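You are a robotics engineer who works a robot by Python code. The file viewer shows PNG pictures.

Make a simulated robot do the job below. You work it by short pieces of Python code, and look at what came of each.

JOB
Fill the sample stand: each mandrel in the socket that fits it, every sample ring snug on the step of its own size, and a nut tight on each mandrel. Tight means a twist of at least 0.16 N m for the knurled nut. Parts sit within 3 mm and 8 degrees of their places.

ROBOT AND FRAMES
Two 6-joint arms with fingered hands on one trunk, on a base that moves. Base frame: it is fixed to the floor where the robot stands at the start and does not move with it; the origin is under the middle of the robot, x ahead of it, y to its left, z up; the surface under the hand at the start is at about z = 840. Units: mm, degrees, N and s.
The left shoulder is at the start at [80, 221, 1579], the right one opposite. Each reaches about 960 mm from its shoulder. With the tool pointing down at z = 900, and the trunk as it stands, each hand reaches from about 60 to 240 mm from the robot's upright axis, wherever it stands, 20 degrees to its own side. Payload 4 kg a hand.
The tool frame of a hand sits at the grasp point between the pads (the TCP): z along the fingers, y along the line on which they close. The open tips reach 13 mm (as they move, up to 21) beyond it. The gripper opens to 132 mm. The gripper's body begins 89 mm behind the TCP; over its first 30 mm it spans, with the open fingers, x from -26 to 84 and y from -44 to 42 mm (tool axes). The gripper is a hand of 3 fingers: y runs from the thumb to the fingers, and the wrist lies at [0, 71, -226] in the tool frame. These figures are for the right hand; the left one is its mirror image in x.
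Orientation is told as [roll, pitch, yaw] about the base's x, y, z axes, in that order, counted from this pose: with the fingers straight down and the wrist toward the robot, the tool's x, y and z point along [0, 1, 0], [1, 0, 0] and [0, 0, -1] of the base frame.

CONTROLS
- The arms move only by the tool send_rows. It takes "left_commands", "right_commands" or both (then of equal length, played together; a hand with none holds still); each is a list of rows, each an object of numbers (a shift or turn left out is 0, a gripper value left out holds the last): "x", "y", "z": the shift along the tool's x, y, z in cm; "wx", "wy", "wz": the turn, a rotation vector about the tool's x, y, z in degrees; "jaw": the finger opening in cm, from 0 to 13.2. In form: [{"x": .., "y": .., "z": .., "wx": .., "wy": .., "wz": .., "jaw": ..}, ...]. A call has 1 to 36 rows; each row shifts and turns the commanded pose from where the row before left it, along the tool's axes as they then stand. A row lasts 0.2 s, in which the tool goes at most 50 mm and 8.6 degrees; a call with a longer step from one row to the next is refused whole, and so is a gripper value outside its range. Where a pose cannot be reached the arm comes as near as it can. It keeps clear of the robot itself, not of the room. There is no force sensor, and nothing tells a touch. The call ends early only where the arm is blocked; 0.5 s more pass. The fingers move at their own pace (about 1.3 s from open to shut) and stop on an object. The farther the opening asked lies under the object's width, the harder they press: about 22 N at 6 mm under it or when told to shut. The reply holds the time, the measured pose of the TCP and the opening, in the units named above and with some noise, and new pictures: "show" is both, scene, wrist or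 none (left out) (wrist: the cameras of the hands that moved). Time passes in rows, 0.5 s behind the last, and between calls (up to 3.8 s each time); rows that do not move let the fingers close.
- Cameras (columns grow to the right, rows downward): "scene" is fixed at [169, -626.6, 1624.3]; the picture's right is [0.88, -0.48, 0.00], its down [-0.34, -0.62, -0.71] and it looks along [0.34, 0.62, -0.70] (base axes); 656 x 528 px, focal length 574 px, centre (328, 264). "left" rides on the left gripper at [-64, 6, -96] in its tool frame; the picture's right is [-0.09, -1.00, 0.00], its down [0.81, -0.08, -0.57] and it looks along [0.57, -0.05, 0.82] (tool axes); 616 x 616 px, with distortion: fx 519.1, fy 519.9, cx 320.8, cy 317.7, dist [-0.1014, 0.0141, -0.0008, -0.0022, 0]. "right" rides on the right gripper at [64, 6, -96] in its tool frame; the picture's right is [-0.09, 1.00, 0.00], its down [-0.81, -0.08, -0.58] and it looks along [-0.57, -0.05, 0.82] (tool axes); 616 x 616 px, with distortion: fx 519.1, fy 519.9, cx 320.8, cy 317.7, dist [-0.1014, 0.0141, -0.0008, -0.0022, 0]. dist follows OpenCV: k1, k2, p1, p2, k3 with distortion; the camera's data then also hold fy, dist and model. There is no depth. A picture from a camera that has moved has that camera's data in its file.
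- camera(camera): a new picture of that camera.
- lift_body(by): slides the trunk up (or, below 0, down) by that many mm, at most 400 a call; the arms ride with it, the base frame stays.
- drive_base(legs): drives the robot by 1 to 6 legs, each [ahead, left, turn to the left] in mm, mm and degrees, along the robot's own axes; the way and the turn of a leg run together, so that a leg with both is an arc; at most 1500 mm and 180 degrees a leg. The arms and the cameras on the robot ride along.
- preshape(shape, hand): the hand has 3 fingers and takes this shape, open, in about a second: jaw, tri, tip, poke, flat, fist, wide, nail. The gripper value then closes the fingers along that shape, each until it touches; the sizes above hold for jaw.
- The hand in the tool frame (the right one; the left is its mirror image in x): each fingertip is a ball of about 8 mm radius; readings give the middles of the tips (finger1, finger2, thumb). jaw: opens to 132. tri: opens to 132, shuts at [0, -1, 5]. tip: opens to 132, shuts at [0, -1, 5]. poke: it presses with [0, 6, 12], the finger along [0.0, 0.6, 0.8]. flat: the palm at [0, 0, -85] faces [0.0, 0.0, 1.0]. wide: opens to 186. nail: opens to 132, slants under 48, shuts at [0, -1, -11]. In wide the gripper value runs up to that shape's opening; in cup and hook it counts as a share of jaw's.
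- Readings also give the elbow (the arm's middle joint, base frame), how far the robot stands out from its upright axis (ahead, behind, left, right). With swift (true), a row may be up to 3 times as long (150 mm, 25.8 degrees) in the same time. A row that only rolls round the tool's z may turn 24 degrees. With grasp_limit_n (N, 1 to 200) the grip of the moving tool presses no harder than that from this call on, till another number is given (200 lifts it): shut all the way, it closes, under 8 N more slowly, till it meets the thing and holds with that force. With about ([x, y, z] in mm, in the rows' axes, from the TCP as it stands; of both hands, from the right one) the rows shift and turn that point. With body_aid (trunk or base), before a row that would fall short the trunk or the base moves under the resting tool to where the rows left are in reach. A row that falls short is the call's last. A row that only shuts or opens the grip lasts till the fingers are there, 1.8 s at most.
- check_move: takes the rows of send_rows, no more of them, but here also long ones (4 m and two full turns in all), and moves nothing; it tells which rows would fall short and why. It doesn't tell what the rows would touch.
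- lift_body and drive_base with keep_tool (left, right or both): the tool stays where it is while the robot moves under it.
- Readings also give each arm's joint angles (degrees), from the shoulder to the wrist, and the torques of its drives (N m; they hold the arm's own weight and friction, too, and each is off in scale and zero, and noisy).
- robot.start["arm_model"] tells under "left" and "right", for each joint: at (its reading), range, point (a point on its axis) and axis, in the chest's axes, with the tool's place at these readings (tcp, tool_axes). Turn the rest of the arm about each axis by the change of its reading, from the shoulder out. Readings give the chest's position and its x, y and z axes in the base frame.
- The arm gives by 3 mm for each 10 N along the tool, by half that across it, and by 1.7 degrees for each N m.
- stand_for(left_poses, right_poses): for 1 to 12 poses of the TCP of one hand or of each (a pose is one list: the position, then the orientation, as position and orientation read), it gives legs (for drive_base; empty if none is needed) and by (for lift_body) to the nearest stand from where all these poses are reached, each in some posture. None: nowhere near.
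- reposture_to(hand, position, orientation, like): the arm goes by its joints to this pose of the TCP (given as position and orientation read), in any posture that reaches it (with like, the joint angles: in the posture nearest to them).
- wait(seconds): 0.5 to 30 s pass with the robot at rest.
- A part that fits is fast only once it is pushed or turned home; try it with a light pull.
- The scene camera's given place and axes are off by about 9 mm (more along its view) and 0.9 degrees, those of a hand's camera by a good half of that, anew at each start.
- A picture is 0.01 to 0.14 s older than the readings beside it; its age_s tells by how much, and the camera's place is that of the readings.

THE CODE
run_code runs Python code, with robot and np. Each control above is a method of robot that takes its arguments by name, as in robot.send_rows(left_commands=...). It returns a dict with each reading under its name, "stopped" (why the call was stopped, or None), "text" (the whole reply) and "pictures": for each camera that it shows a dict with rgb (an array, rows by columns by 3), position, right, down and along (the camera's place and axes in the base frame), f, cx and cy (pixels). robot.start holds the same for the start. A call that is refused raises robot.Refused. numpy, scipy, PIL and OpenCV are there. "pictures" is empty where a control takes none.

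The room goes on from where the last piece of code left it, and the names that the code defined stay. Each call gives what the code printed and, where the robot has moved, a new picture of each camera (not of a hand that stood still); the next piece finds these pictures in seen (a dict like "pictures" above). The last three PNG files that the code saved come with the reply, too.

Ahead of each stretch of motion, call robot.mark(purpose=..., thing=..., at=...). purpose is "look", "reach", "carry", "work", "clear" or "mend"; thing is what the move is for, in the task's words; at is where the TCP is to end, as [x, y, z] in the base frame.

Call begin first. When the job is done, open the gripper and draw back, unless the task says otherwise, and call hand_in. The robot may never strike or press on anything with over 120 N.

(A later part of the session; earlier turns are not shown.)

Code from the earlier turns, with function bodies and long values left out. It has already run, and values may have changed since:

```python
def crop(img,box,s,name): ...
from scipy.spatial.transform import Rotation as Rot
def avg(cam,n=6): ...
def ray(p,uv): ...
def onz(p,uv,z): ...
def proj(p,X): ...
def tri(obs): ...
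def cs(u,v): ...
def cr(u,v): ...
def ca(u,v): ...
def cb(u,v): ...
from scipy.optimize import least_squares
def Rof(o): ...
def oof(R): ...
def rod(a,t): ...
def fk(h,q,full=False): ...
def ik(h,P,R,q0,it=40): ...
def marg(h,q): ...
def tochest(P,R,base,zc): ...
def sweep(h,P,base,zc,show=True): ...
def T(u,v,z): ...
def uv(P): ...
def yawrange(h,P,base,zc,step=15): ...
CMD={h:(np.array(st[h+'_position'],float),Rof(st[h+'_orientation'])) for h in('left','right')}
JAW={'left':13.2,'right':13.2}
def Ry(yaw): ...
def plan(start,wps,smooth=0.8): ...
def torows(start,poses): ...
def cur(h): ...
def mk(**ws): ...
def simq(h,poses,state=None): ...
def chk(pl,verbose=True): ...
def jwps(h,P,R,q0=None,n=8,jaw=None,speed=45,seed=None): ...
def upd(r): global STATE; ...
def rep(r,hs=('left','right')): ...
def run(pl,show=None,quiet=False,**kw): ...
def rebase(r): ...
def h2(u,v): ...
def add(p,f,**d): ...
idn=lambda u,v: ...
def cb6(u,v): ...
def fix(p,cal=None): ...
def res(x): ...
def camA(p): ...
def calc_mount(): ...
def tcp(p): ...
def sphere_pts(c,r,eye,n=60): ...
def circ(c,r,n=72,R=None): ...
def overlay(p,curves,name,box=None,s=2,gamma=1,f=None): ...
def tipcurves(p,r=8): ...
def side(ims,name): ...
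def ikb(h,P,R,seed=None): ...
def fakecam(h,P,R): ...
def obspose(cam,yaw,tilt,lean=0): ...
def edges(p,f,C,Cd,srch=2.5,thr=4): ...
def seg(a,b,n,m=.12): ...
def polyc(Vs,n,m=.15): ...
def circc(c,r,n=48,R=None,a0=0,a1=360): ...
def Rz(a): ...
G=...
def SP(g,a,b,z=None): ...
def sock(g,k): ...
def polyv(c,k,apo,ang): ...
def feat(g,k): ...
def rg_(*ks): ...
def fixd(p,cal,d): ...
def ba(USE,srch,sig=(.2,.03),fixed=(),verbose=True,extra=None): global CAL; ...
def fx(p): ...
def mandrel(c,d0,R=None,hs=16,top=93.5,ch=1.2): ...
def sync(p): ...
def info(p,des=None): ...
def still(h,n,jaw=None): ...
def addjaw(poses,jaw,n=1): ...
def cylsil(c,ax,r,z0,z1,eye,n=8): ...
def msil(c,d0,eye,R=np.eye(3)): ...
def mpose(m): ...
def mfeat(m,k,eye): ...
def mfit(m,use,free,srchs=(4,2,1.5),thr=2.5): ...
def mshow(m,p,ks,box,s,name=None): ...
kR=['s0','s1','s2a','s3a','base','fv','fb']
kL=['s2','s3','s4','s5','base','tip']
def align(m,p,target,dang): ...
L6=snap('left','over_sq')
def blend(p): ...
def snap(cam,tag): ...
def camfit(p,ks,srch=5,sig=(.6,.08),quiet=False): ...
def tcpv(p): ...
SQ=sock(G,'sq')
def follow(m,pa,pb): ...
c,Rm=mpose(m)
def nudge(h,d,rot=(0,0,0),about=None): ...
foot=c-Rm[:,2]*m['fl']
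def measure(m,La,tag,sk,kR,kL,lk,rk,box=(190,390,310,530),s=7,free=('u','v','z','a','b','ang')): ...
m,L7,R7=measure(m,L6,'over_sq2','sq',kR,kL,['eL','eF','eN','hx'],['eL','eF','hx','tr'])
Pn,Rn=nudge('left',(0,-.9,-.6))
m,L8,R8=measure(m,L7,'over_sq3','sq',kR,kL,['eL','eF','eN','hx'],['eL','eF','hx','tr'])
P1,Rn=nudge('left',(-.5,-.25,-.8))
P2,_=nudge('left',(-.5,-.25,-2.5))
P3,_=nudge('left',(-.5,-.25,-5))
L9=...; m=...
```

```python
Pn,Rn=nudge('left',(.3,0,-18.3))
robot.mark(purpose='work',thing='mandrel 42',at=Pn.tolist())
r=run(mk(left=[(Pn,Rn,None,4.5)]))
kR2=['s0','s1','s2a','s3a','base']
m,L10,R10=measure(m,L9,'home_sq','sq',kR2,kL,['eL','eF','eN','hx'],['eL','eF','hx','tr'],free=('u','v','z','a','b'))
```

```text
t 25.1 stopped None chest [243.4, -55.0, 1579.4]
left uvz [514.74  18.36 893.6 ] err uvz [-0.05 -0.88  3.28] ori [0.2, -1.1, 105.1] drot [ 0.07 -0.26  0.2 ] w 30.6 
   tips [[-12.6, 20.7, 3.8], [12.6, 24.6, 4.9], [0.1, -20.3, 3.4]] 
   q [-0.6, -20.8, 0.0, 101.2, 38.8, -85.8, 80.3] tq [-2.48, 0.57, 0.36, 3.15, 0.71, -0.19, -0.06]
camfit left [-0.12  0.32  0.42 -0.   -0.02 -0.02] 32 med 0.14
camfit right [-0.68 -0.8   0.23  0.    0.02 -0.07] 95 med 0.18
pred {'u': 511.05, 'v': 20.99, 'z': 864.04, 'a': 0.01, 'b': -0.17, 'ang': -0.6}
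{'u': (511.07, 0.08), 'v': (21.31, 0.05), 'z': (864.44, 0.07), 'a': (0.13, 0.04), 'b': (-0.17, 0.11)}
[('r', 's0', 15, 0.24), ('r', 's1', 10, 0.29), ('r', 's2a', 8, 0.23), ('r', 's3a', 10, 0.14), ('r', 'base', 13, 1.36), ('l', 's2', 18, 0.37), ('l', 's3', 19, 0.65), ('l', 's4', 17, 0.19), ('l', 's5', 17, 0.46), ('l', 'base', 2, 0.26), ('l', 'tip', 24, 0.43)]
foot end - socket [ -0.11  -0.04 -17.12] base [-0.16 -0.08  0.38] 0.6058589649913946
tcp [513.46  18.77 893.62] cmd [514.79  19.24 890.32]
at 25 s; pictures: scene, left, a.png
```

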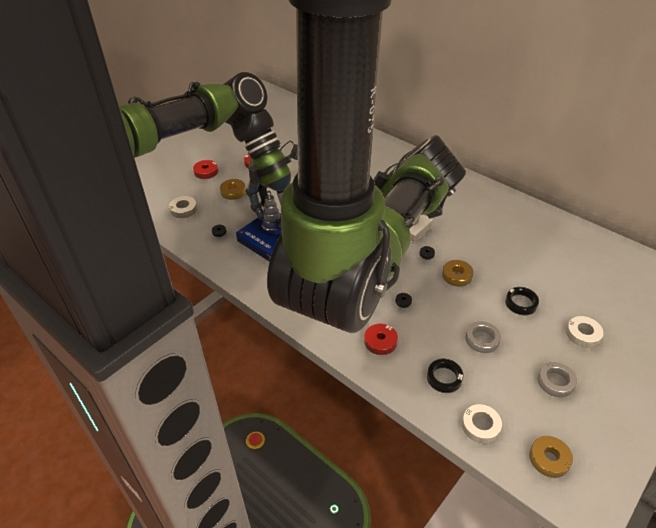

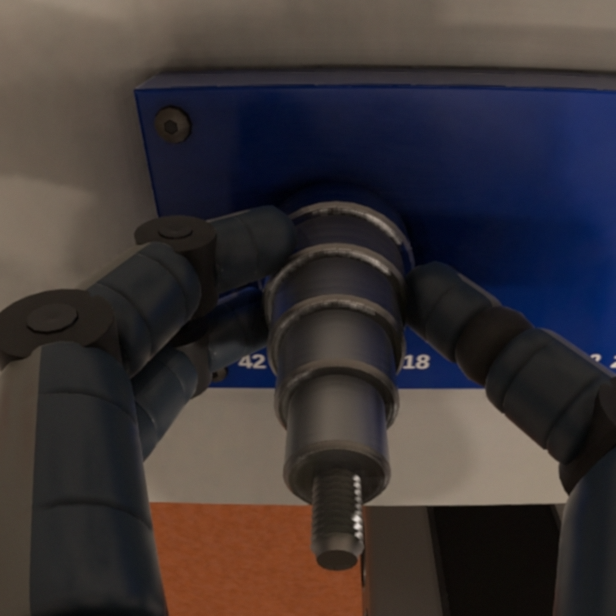

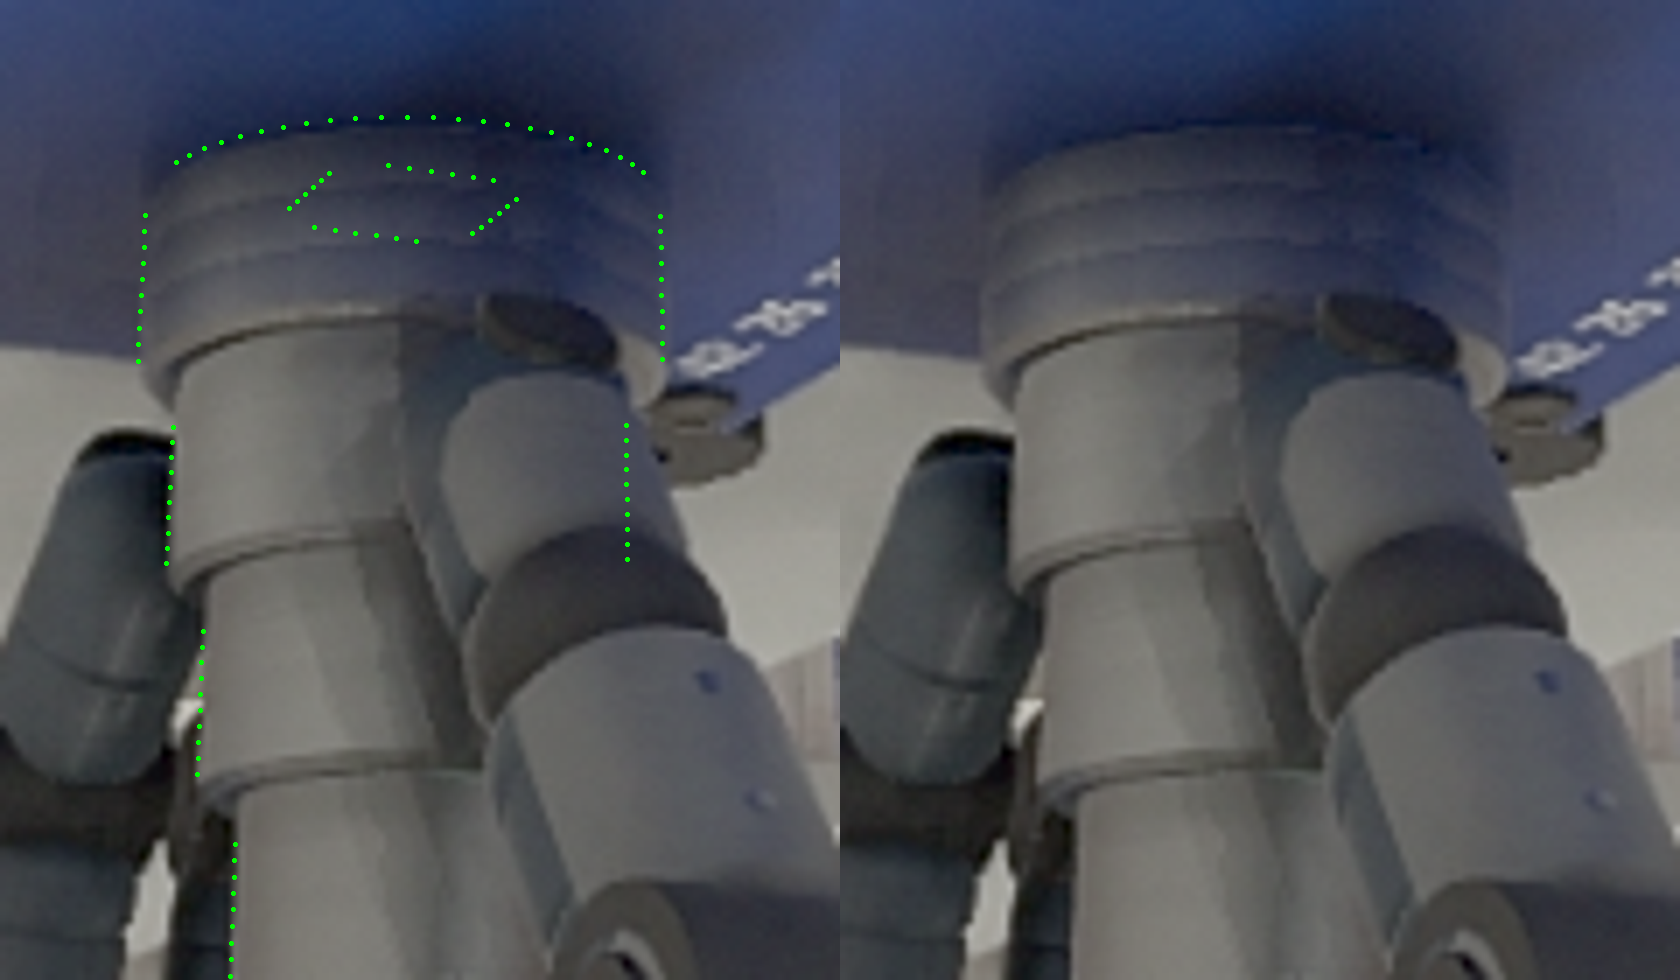

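```python
Pn,Rn=nudge('left',(0,0,6.5))
robot.mark(purpose='work',thing='mandrel 42',at=Pn.tolist())
r=run(mk(left=[(Pn,Rn,None,4)]))
m,L11,R11=measure(m,L10,'pull_sq','sq',kR2,kL,['eL','eF','eN','hx'],['eL','eF','hx','tr'],free=('u','v','z','a','b'))
```

```text
t 26.3 stopped None chest [244.7, -54.0, 1578.7]
left uvz [514.07  18.29 894.4 ] err uvz [-0.71 -0.96 -2.42] ori [0.5, -1.2, 105.0] drot [0.2  0.03 0.1 ] w 30.6 
   tips [[-12.6, 20.7, 3.8], [12.6, 24.6, 4.9], [0.1, -20.3, 3.4]] 
   q [-0.7, -20.9, 0.0, 101.6, 38.7, -86.0, 80.6] tq [-2.13, 2.74, 0.33, 7.0, 1.31, -0.26, -0.01]
camfit left [-0.04 -0.13 -0.03  0.01  0.01 -0.04] 31 med 0.10
camfit right [-0.43 -0.71 -1.01 -0.    0.04 -0.03] 96 med 0.17
pred {'u': 510.97, 'v': 21.17, 'z': 865.19, 'a': 0.23, 'b': 0.0, 'ang': -0.7}
{'u': (510.85, 0.07), 'v': (21.36, 0.05), 'z': (864.68, 0.07), 'a': (0.85, 0.04), 'b': (-0.03, 0.09)}
[('r', 's0', 16, 0.32), ('r', 's1', 10, 0.14), ('r', 's2a', 8, 0.19), ('r', 's3a', 10, 0.16), ('r', 'base', 12, 1.12), ('l', 's2', 19, 0.47), ('l', 's3', 15, 0.29), ('l', 's4', 18, 0.23), ('l', 's5', 18, 0.46), ('l', 'base', 7, 0.33), ('l', 'tip', 24, 0.49)]
foot end - socket [ -0.38   0.23 -16.87] base [-0.38 -0.03  0.62] 0.6058589649913946
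tcp [513.45  18.58 894.37] cmd [514.79  19.24 896.82]
at 26 s; pictures: scene, a.png
```

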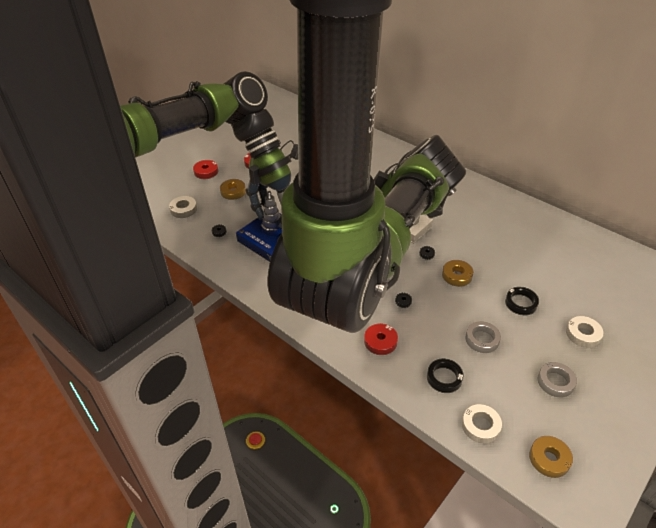

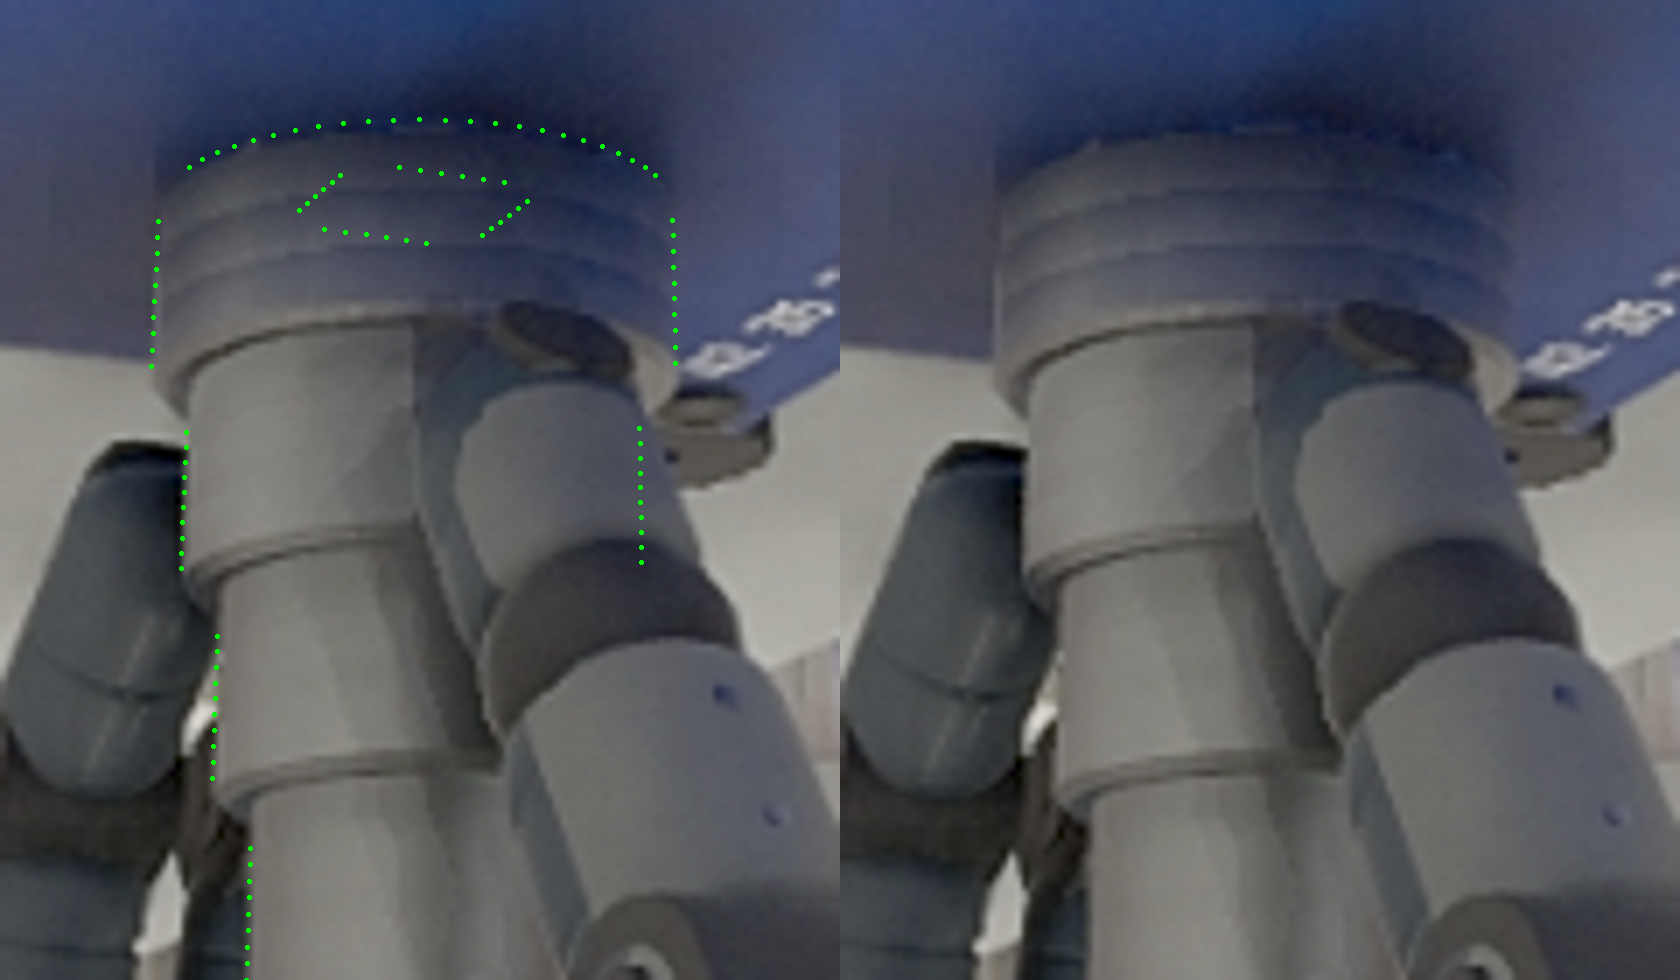

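```python
Pn,Rn=nudge('left',(0,0.3,3))
r=run({'left':[(Pn,Rn,25)]*2})
m,L12,R12=measure(m,L11,'pull_sq2','sq',kR2,kL,['eL','eF','eN','hx'],['eL','eF','hx','tr'],free=('u','v','z','a','b'))
```

```text
t 26.8 stopped None chest [244.8, -54.2, 1578.8]
left uvz [514.71  18.26 897.5 ] err uvz [-0.08 -1.28 -2.32] ori [0.4, -1.3, 105.0] drot [ 0.29 -0.08  0.1 ] w 30.1 
   tips [[-12.6, 20.7, 3.8], [12.6, 24.6, 4.9], [-0.6, -21.4, 2.8]] 
   q [-0.8, -20.9, 0.0, 102.0, 38.6, -86.3, 81.0] tq [-1.77, 2.94, 0.32, 8.56, 1.28, -0.41, -0.01]
camfit left [-0.17 -0.19  0.31  0.02  0.   -0.02] 33 med 0.11
camfit right [-0.39 -0.72 -1.02 -0.01  0.03 -0.03] 100 med 0.19
pred {'u': 511.53, 'v': 21.03, 'z': 867.12, 'a': 0.92, 'b': -0.01, 'ang': -0.65}
{'u': (511.29, 0.04), 'v': (21.01, 0.05), 'z': (867.22, 0.06), 'a': (1.58, 0.06), 'b': (0.49, 0.07)}
[('r', 's0', 15, 0.3), ('r', 's1', 10, 0.14), ('r', 's2a', 8, 0.49), ('r', 's3a', 10, 0.63), ('r', 'base', 24, 0.21), ('l', 's2', 18, 0.36), ('l', 's3', 16, 0.61), ('l', 's4', 6, 1.03), ('l', 's5', 7, 2.34), ('l', 'base', 15, 0.13), ('l', 'tip', 10, 0.51)]
foot end - socket [ -0.09   0.1  -14.33] base [ 0.05 -0.38  3.16] 0.6058589649913946
tcp [514.14  18.21 896.8 ] cmd [514.79  19.54 899.82]
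at 27 s; pictures: scene, a.png
```

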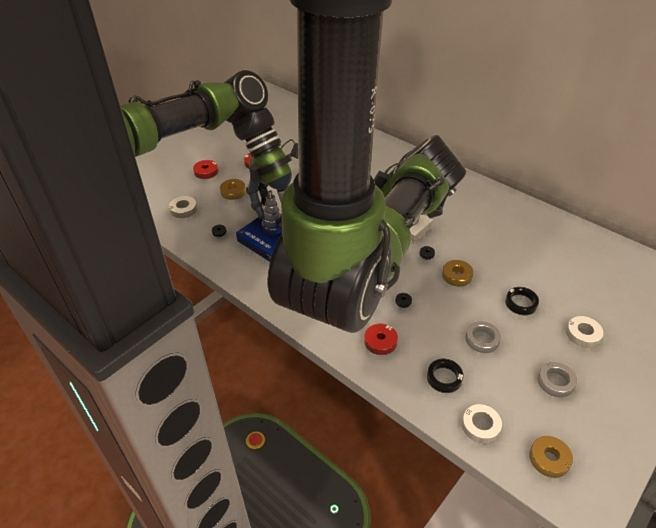

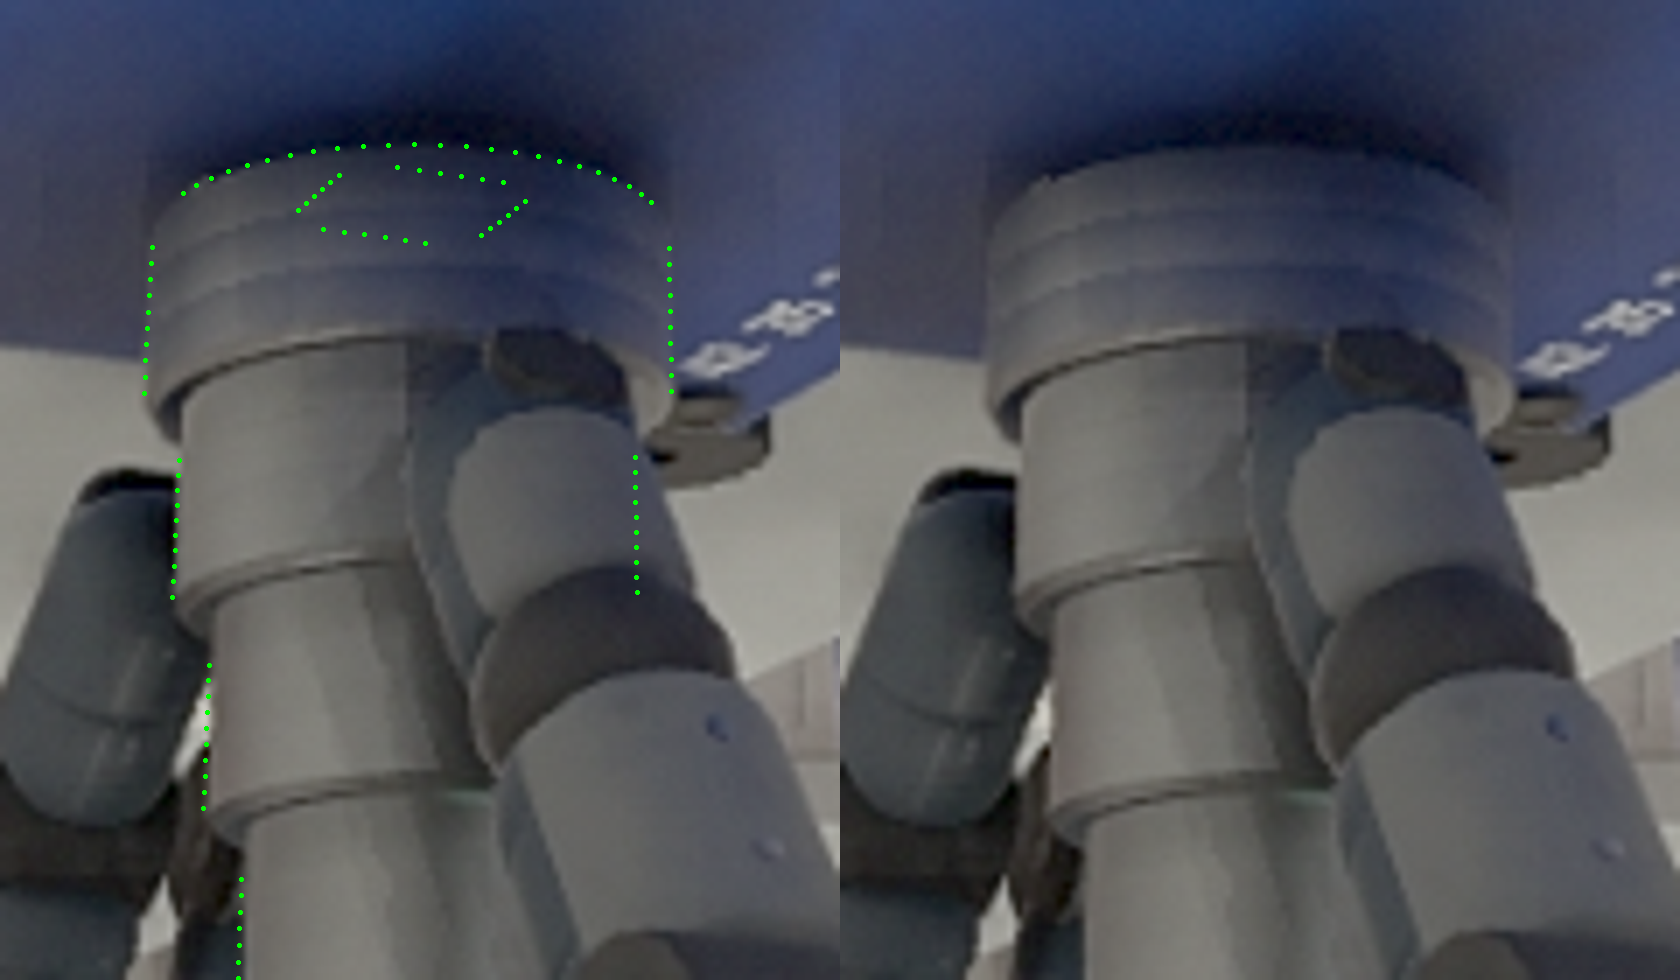

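```python
Pn,Rn=nudge('left',(0,0.3,15))
robot.mark(purpose='work',thing='mandrel 42',at=Pn.tolist())
r=run(mk(left=[(Pn,Rn,None,6)]))
m,L13,R13=measure(m,L12,'clear_sq','sq',kR,kL,['eL','eF','eN','hx'],['eL','eF','hx','tr'])
```

```text
t 28.3 stopped None chest [244.8, -54.7, 1577.9]
left uvz [514.79  18.77 912.9 ] err uvz [-0.   -1.07 -1.92] ori [0.4, -1.1, 105.0] drot [ 0.09 -0.06  0.1 ] w 28.5 
   tips [[-12.3, 19.8, 4.5], [11.6, 23.2, 4.9], [-0.5, -22.9, 4.1]] 
   q [-0.4, -21.5, 0.0, 105.1, 38.7, -88.6, 82.1] tq [-0.64, 2.83, 0.37, 8.0, 0.52, -0.28, 0.03]
camfit left [ 0.02  0.39  0.26 -0.01 -0.   -0.01] 32 med 0.18
camfit right [-0.36 -0.75 -1.07 -0.02  0.04 -0.04] 97 med 0.17
pred {'u': 511.58, 'v': 21.75, 'z': 883.47, 'a': 1.34, 'b': 0.49, 'ang': -0.67}
{'u': (511.64, 0.03), 'v': (21.34, 0.05), 'z': (882.68, 0.06), 'a': (1.72, 0.06), 'b': (-0.75, 0.07), 'ang': (0.18, 0.7)}
[('r', 's0', 20, 0.2), ('r', 's1', 13, 0.16), ('r', 's2a', 9, 0.28), ('r', 's3a', 9, 0.13), ('r', 'base', 24, 0.49), ('r', 'fv', 23, 0.11), ('r', 'fb', 13, 1.28), ('l', 's2', 9, 0.3), ('l', 's3', 5, 0.39), ('l', 's4', 5, 0.52), ('l', 's5', 3, 1.24), ('l', 'base', 20, 0.15), ('l', 'tip', 5, 1.48)]
foot end - socket [0.64 0.48 1.14] base [ 0.41 -0.04 18.62] 0.6058589649913946
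tcp [514.44  19.07 913.06] cmd [514.79  19.84 914.82]
at 28 s; pictures: scene, left, a.png
```

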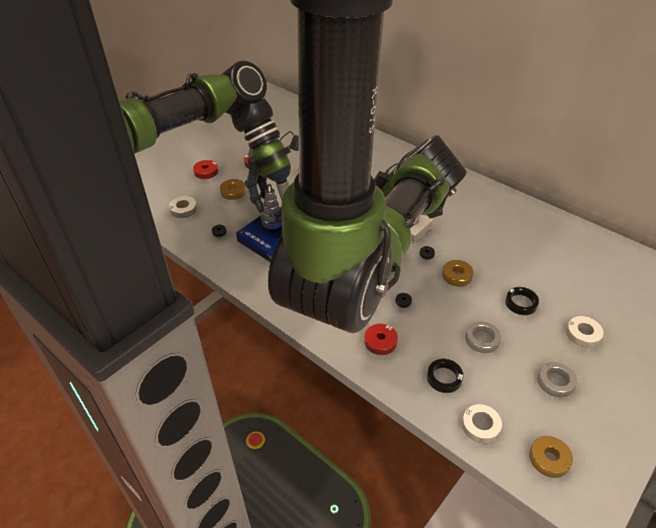

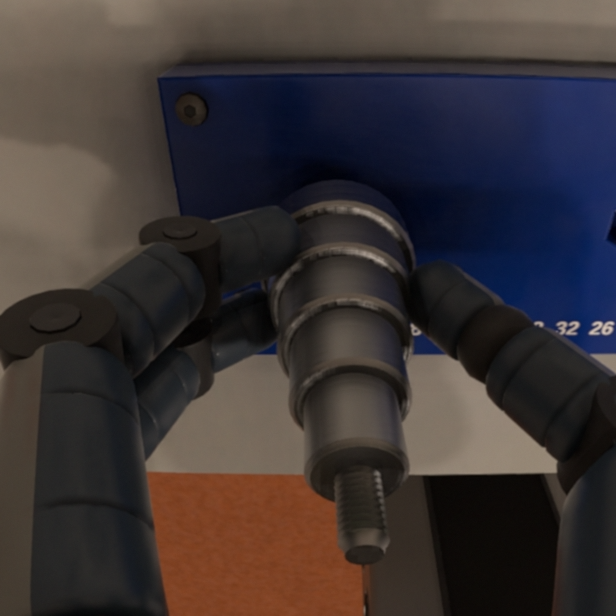

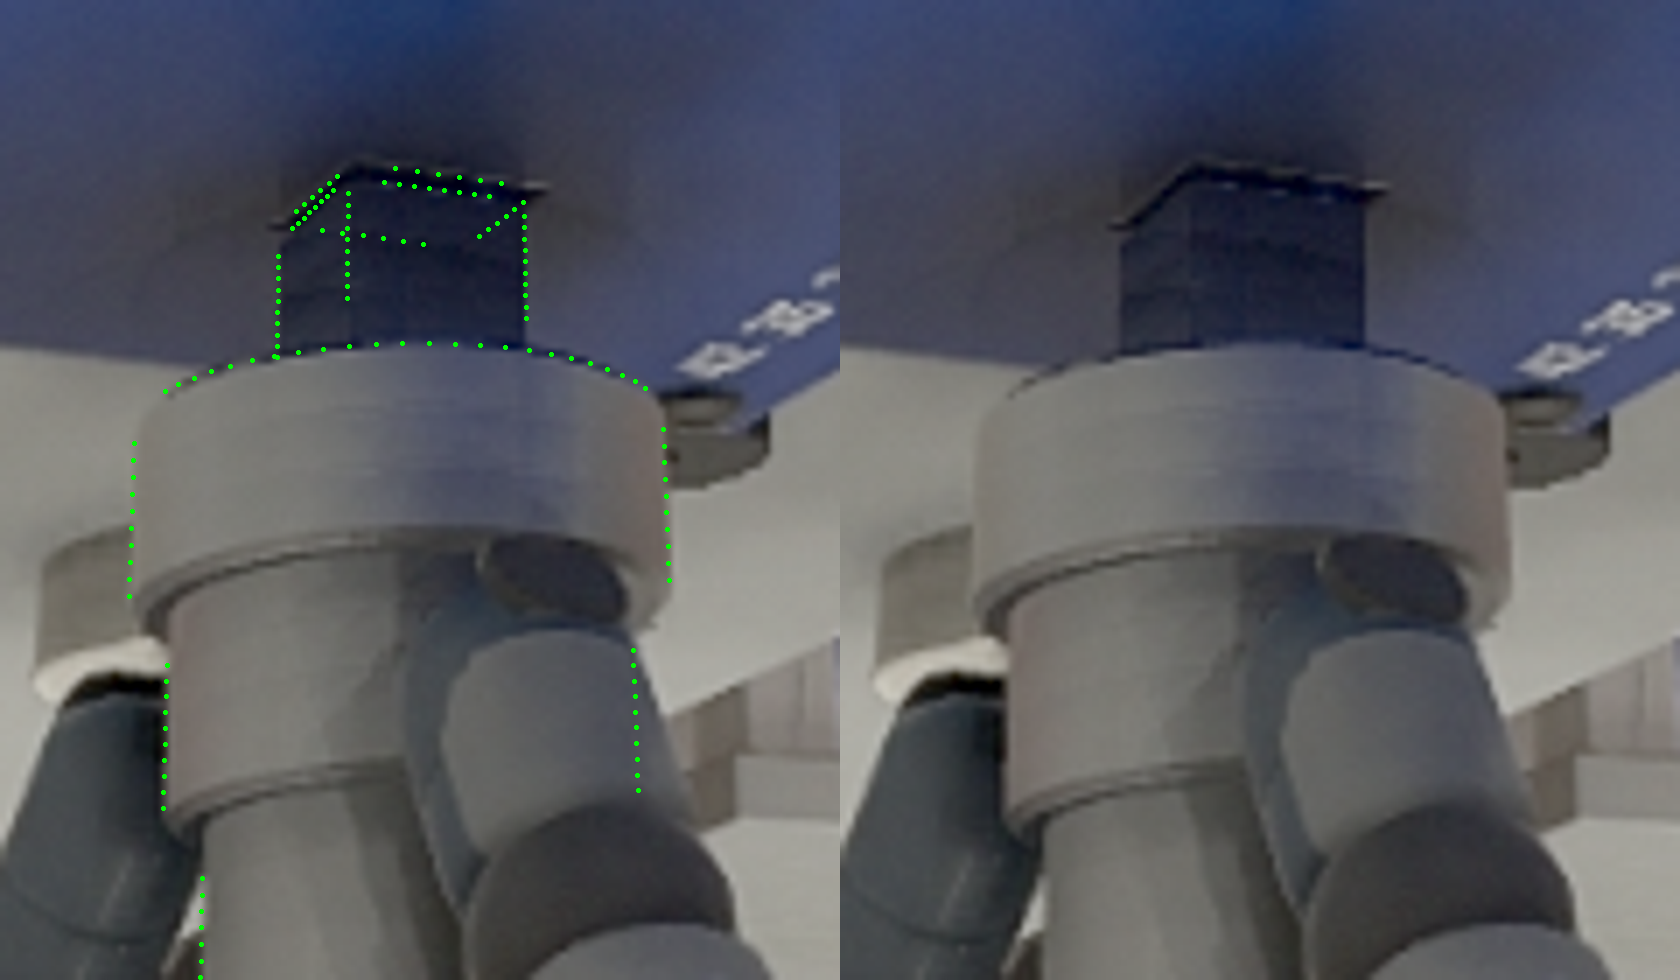

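```python
def settip(m,p,px,ztop=None):
    """tilt the model about its grip so that its tip lies on pixel px"""
    def rs(x):
        mm=dict(m,a=x[0],b=x[1]); c,R=mpose(mm); return proj(fx(p),c+R[:,2]*m['top'])-px
    m['a'],m['b']=least_squares(rs,[m['a'],m['b']]).x; return m
m=settip(m,L13,(366,552)); print(m['a'],m['b'])
m=mfit(m,[(R13,kR),(L13,kL)],['u','v','z','a','b','ang'],(4,3,2,1.5))
c,Rm=mpose(m); print('foot end - socket',uv(c-Rm[:,2]*m['fl']-SQ))
side([mshow(m,R13,kR,(190,390,310,530),7),mshow(m,L13,kL,(240,160,440,590),2.3)],'a.png')
```

```text
2.5315386807873494 0.2577413887769747
{'u': (511.57, 0.03), 'v': (21.47, 0.04), 'z': (882.44, 0.05), 'a': (2.5, 0.03), 'b': (-0.46, 0.06), 'ang': (0.13, 0.68)}
[('r', 's0', 20, 0.14), ('r', 's1', 14, 0.12), ('r', 's2a', 8, 0.17), ('r', 's3a', 10, 0.15), ('r', 'base', 23, 1.36), ('r', 'fv', 23, 0.08), ('r', 'fb', 11, 1.27), ('l', 's2', 15, 0.4), ('l', 's3', 17, 0.21), ('l', 's4', 16, 0.15), ('l', 's5', 19, 0.25), ('l', 'base', 20, 0.11), ('l', 'tip', 24, 0.42)]
foot end - socket [0.48 0.84 0.9 ]
at 28 s; pictures: a.png
```

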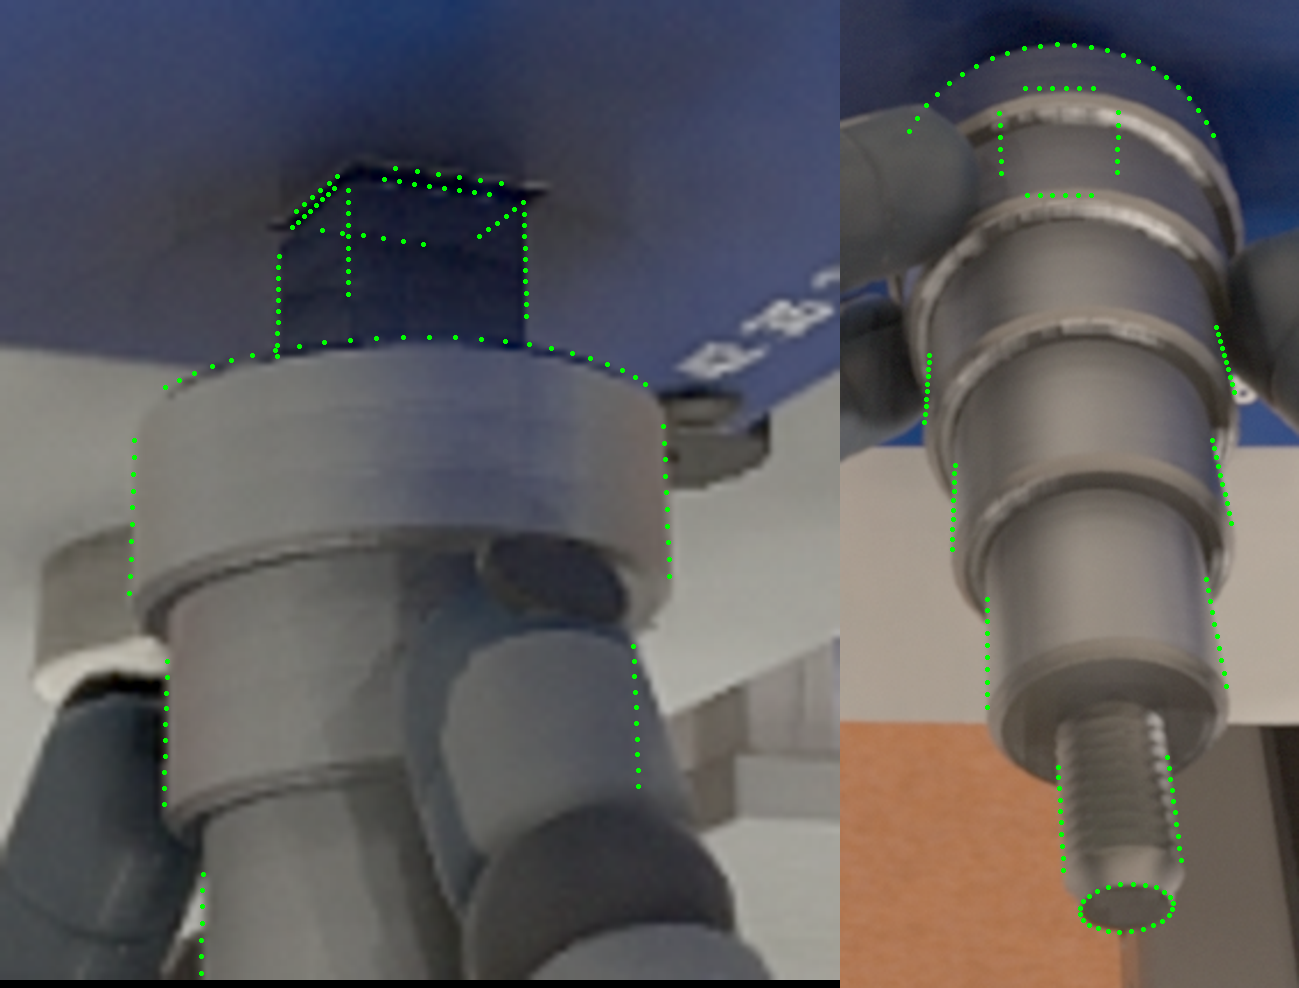

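```python
foot=c-Rm[:,2]*m['fl']
P1,Rn=nudge('left',(-.4,-.8,.3),(-2.5,.45,0),foot)
robot.mark(purpose='work',thing='mandrel 42',at=(P1-[0,0,19]).tolist())
r=run({'left':[(P1,Rn,25),(P1,Rn,25),(P1-[0,0,1.5],Rn,25),(P1-[0,0,3],Rn,25),(P1-[0,0,5.5],Rn,25)]})
m,L14,R14=measure(m,L13,'in_sq_b','sq',kR2,kL,['eL','eF','eN','hx'],['eL','eF','hx','tr'],free=('u','v','z','a','b'))
```

```text
t 30.2 stopped None chest [244.8, -54.6, 1577.9]
left uvz [514.26  19.07 908.5 ] err uvz [-0.52 -2.15 -1.15] ori [0.3, 1.2, 105.1] drot [ 0.29 -0.39  0.21] w 28.2 
   tips [[-12.2, 19.3, 5.0], [11.6, 23.2, 4.9], [-0.1, -23.5, 3.2]] 
   q [2.1, -21.1, 0.0, 103.7, 40.7, -89.7, 79.5] tq [-0.81, 3.1, 0.39, 7.85, 0.56, -0.37, 0.05]
camfit left [-0.84  0.24 -0.03  0.   -0.04 -0.  ] 33 med 0.26
camfit right [-0.39 -0.7  -0.99 -0.02  0.05 -0.04] 95 med 0.16
pred {'u': 510.85, 'v': 21.38, 'z': 878.13, 'a': 0.28, 'b': -0.31, 'ang': 0.15}
{'u': (510.74, 0.04), 'v': (21.37, 0.04), 'z': (877.93, 0.05), 'a': (0.04, 0.03), 'b': (0.13, 0.06)}
[('r', 's0', 20, 0.34), ('r', 's1', 12, 0.15), ('r', 's2a', 9, 0.11), ('r', 's3a', 10, 0.1), ('r', 'base', 24, 0.86), ('l', 's2', 17, 0.33), ('l', 's3', 19, 0.27), ('l', 's4', 17, 0.16), ('l', 's5', 15, 0.3), ('l', 'base', 21, 0.19), ('l', 'tip', 23, 0.37)]
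foot end - socket [-0.53 -0.01 -3.62] base [-0.49 -0.02 13.88] 0.6058589649913946
tcp [513.8   20.17 908.81] cmd [514.78  21.22 909.65]
at 30 s; pictures: scene, left, a.png
```

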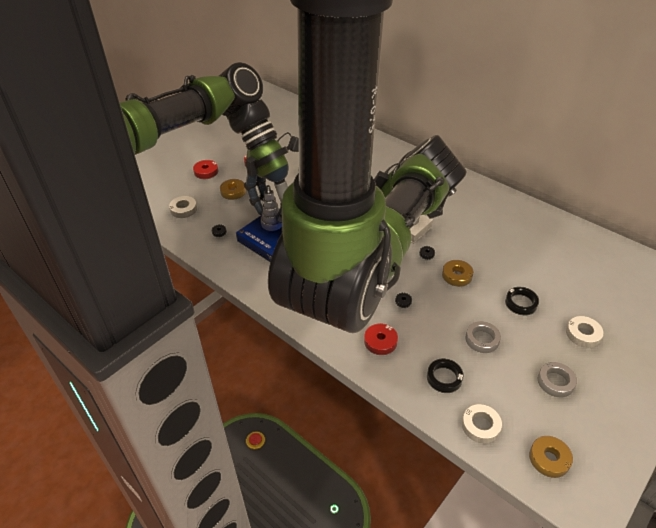

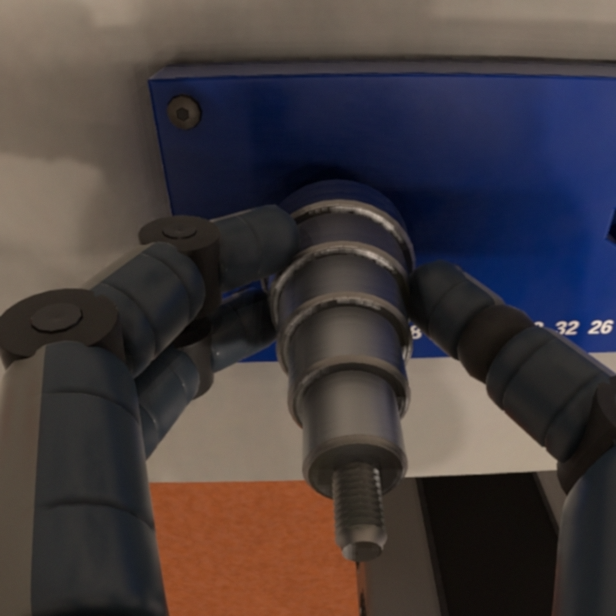

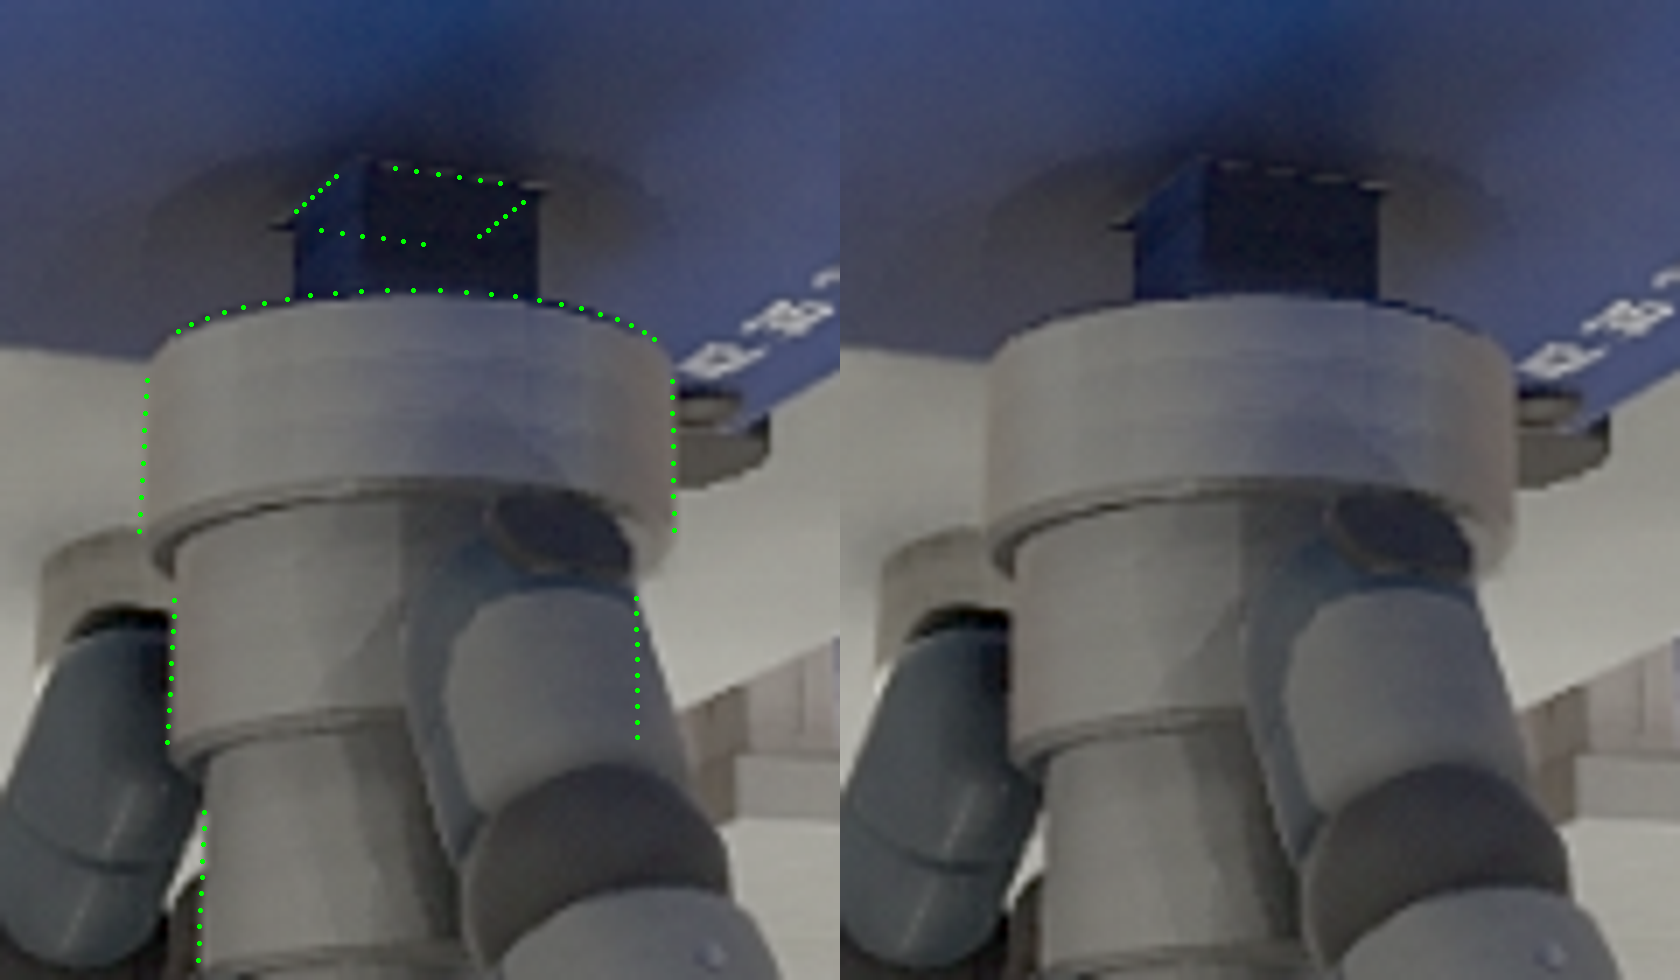

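```python
Pn,Rn=nudge('left',(0,0.5,-22.5))
robot.mark(purpose='work',thing='mandrel 42',at=Pn.tolist())
JAW['left']=1.5
r=run(mk(left=[(Pn,Rn,None,4.5)]))
m,L15,R15=measure(m,L14,'home_sq_b','sq',kR2,kL,['eL','eF','eN','hx'],['eL','eF','hx','tr'],free=('u','v','z','a','b'))
```

```text
t 32.5 stopped None chest [241.3, -55.4, 1579.8]
left uvz [514.29  19.16 893.9 ] err uvz [-0.49 -2.56  6.75] ori [0.5, 1.2, 105.1] drot [ 0.31 -0.19  0.2 ] w 30.4 
   tips [[-12.0, 20.0, 4.6], [12.5, 24.4, 4.0], [0.1, -21.2, 3.2]] 
   q [2.0, -20.1, 0.0, 100.1, 40.8, -87.7, 78.1] tq [-1.6, 0.3, 0.39, 1.0, -0.42, 0.58, -0.22]
camfit left [-0.24 -0.33  0.51  0.03 -0.03 -0.  ] 32 med 0.20
camfit right [-0.31 -0.31  0.47  0.02  0.01 -0.02] 98 med 0.18
pred {'u': 511.26, 'v': 20.88, 'z': 862.1, 'a': -0.01, 'b': 0.21, 'ang': 0.18}
{'u': (511.11, 0.09), 'v': (21.7, 0.07), 'z': (861.56, 0.09), 'a': (0.15, 0.05), 'b': (-0.15, 0.13)}
[('r', 's0', 16, 0.38), ('r', 's1', 15, 0.18), ('r', 's2a', 9, 0.17), ('r', 's3a', 10, 0.05), ('l', 's2', 17, 0.53), ('l', 's3', 16, 0.58), ('l', 's4', 18, 0.29), ('l', 's5', 19, 0.35), ('l', 'tip', 17, 0.63)]
foot end - socket [ -0.07   0.36 -20.  ] base [-0.12  0.31 -2.5 ] 0.6058589649913946
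tcp [514.36  19.71 892.98] cmd [514.78  21.72 887.15]
at 32 s; pictures: scene, left, a.png
```

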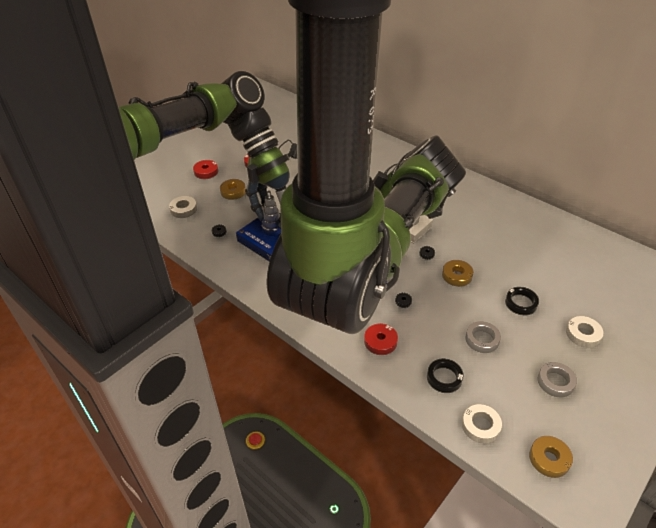

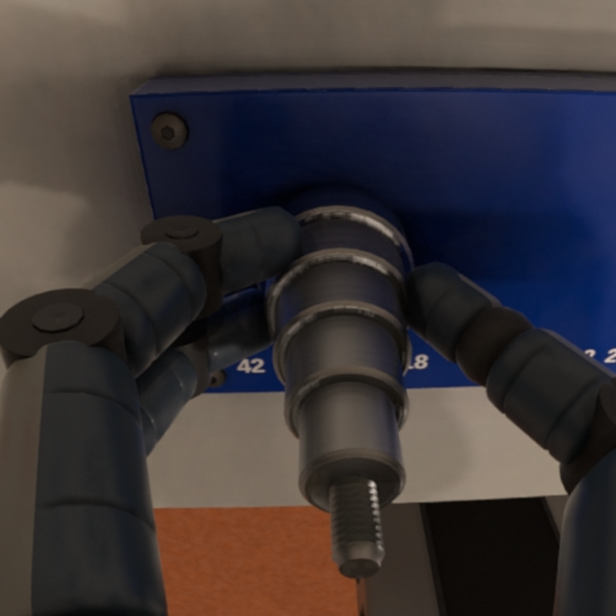

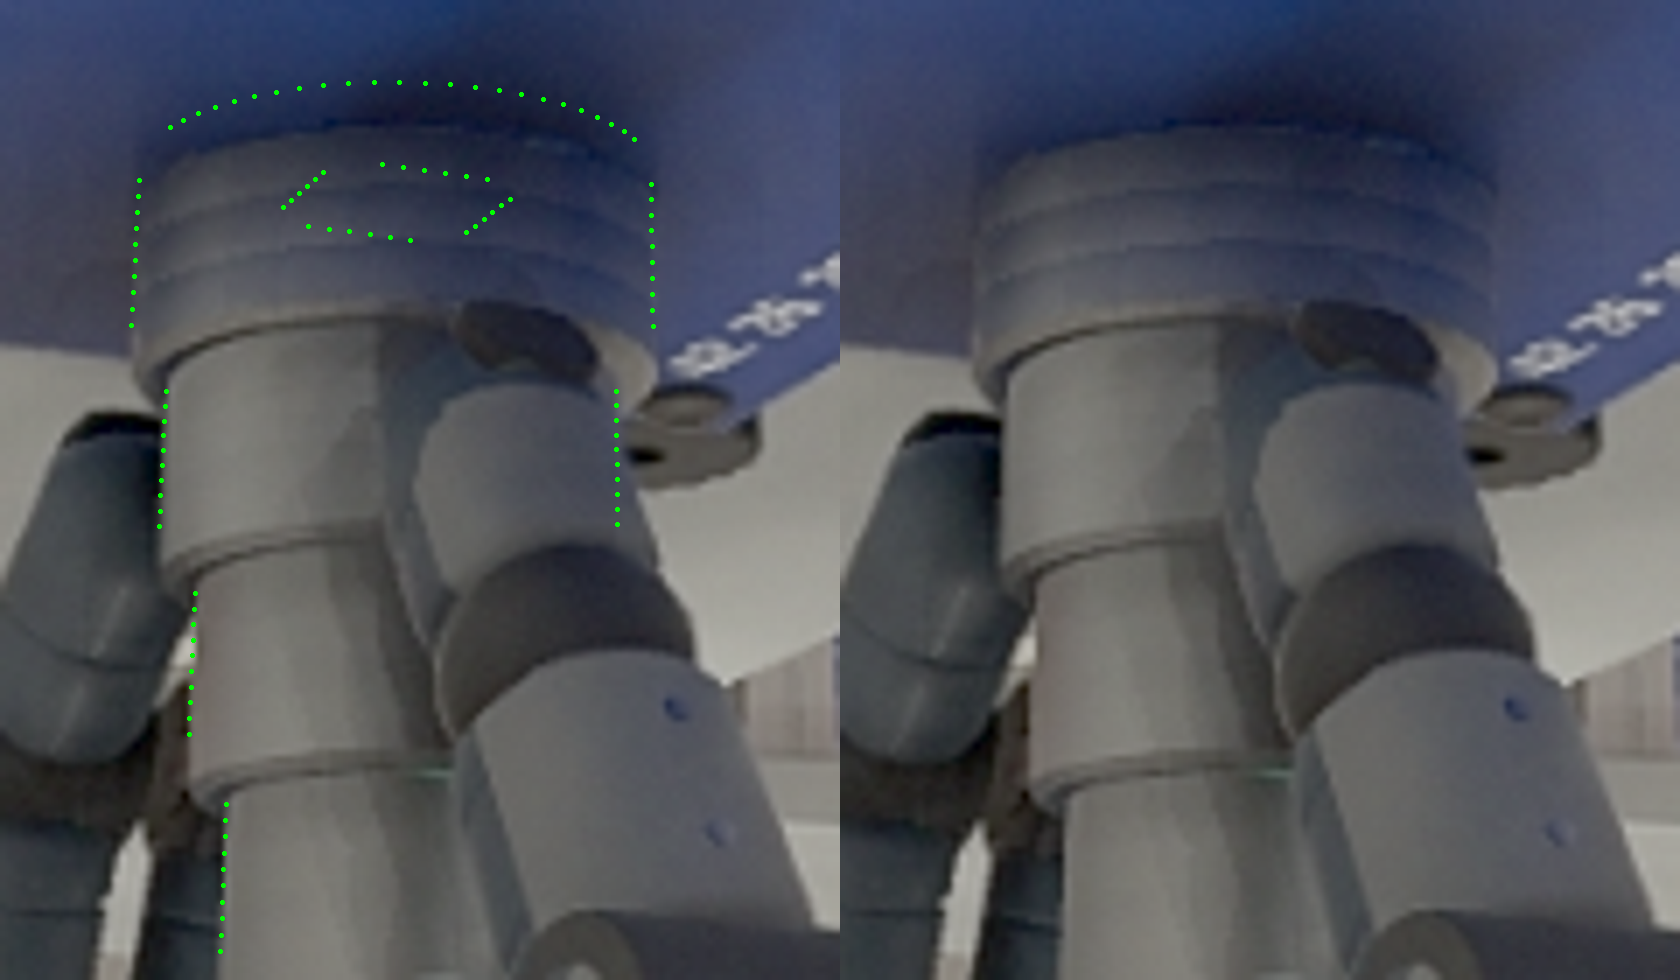

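```python
Pn,Rn=nudge('left',(0,0,9.2))
robot.mark(purpose='work',thing='mandrel 42',at=Pn.tolist())
r=run(mk(left=[(Pn,Rn,None,4.5)]))
m.update(z=864.3)
m,L16,R16=measure(m,L15,'pull_sq_b','sq',kR2,kL,['eL','eF','eN','hx'],['eL','eF','hx','tr'],free=('u','v','z','a','b'))
side([overlay(p,[q[None] for q in feat(G,'eL')[0]]+[circ(SQ,21),circ(SQ+[0,0,16],20)],None,(200,390,300,490),6,.6,fx(p)) for p in (R10,R15,R16)],'b.png')
```

```text
t 33.7 stopped None chest [244.8, -54.9, 1580.1]
left uvz [514.4   20.62 894.4 ] err uvz [-0.38 -1.1  -1.95] ori [0.7, 1.2, 105.1] drot [0.33 0.01 0.2 ] w 30.4 
   tips [[-12.0, 20.0, 4.6], [11.9, 23.1, 5.2], [0.1, -21.2, 3.2]] 
   q [1.9, -20.4, 0.0, 100.7, 40.7, -88.0, 78.4] tq [-0.77, 1.48, 0.4, 6.77, 0.69, -0.64, 0.08]
camfit left [-0.24  0.25  0.15 -0.01 -0.02  0.  ] 32 med 0.15
camfit right [ 0.27 -0.49 -0.82 -0.04  0.05 -0.03] 98 med 0.15
pred {'u': 510.84, 'v': 21.76, 'z': 865.71, 'a': 0.19, 'b': 0.09, 'ang': 0.13}
{'u': (510.44, 0.1), 'v': (21.62, 0.06), 'z': (865.02, 0.07), 'a': (-0.57, 0.05), 'b': (0.33, 0.12)}
[('r', 's0', 13, 0.8), ('r', 's1', 15, 0.21), ('r', 's2a', 8, 0.16), ('r', 's3a', 10, 0.27), ('r', 'base', 24, 0.5), ('l', 's2', 16, 0.25), ('l', 's3', 17, 0.37), ('l', 's4', 18, 0.23), ('l', 's5', 12, 0.4), ('l', 'tip', 16, 0.31)]
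foot end - socket [ -0.9    0.06 -16.53] base [-0.8   0.23  0.96] 0.6058589649913946
tcp [514.21  19.74 894.37] cmd [514.78  21.72 896.35]
at 34 s; pictures: scene, a.png, b.png
```

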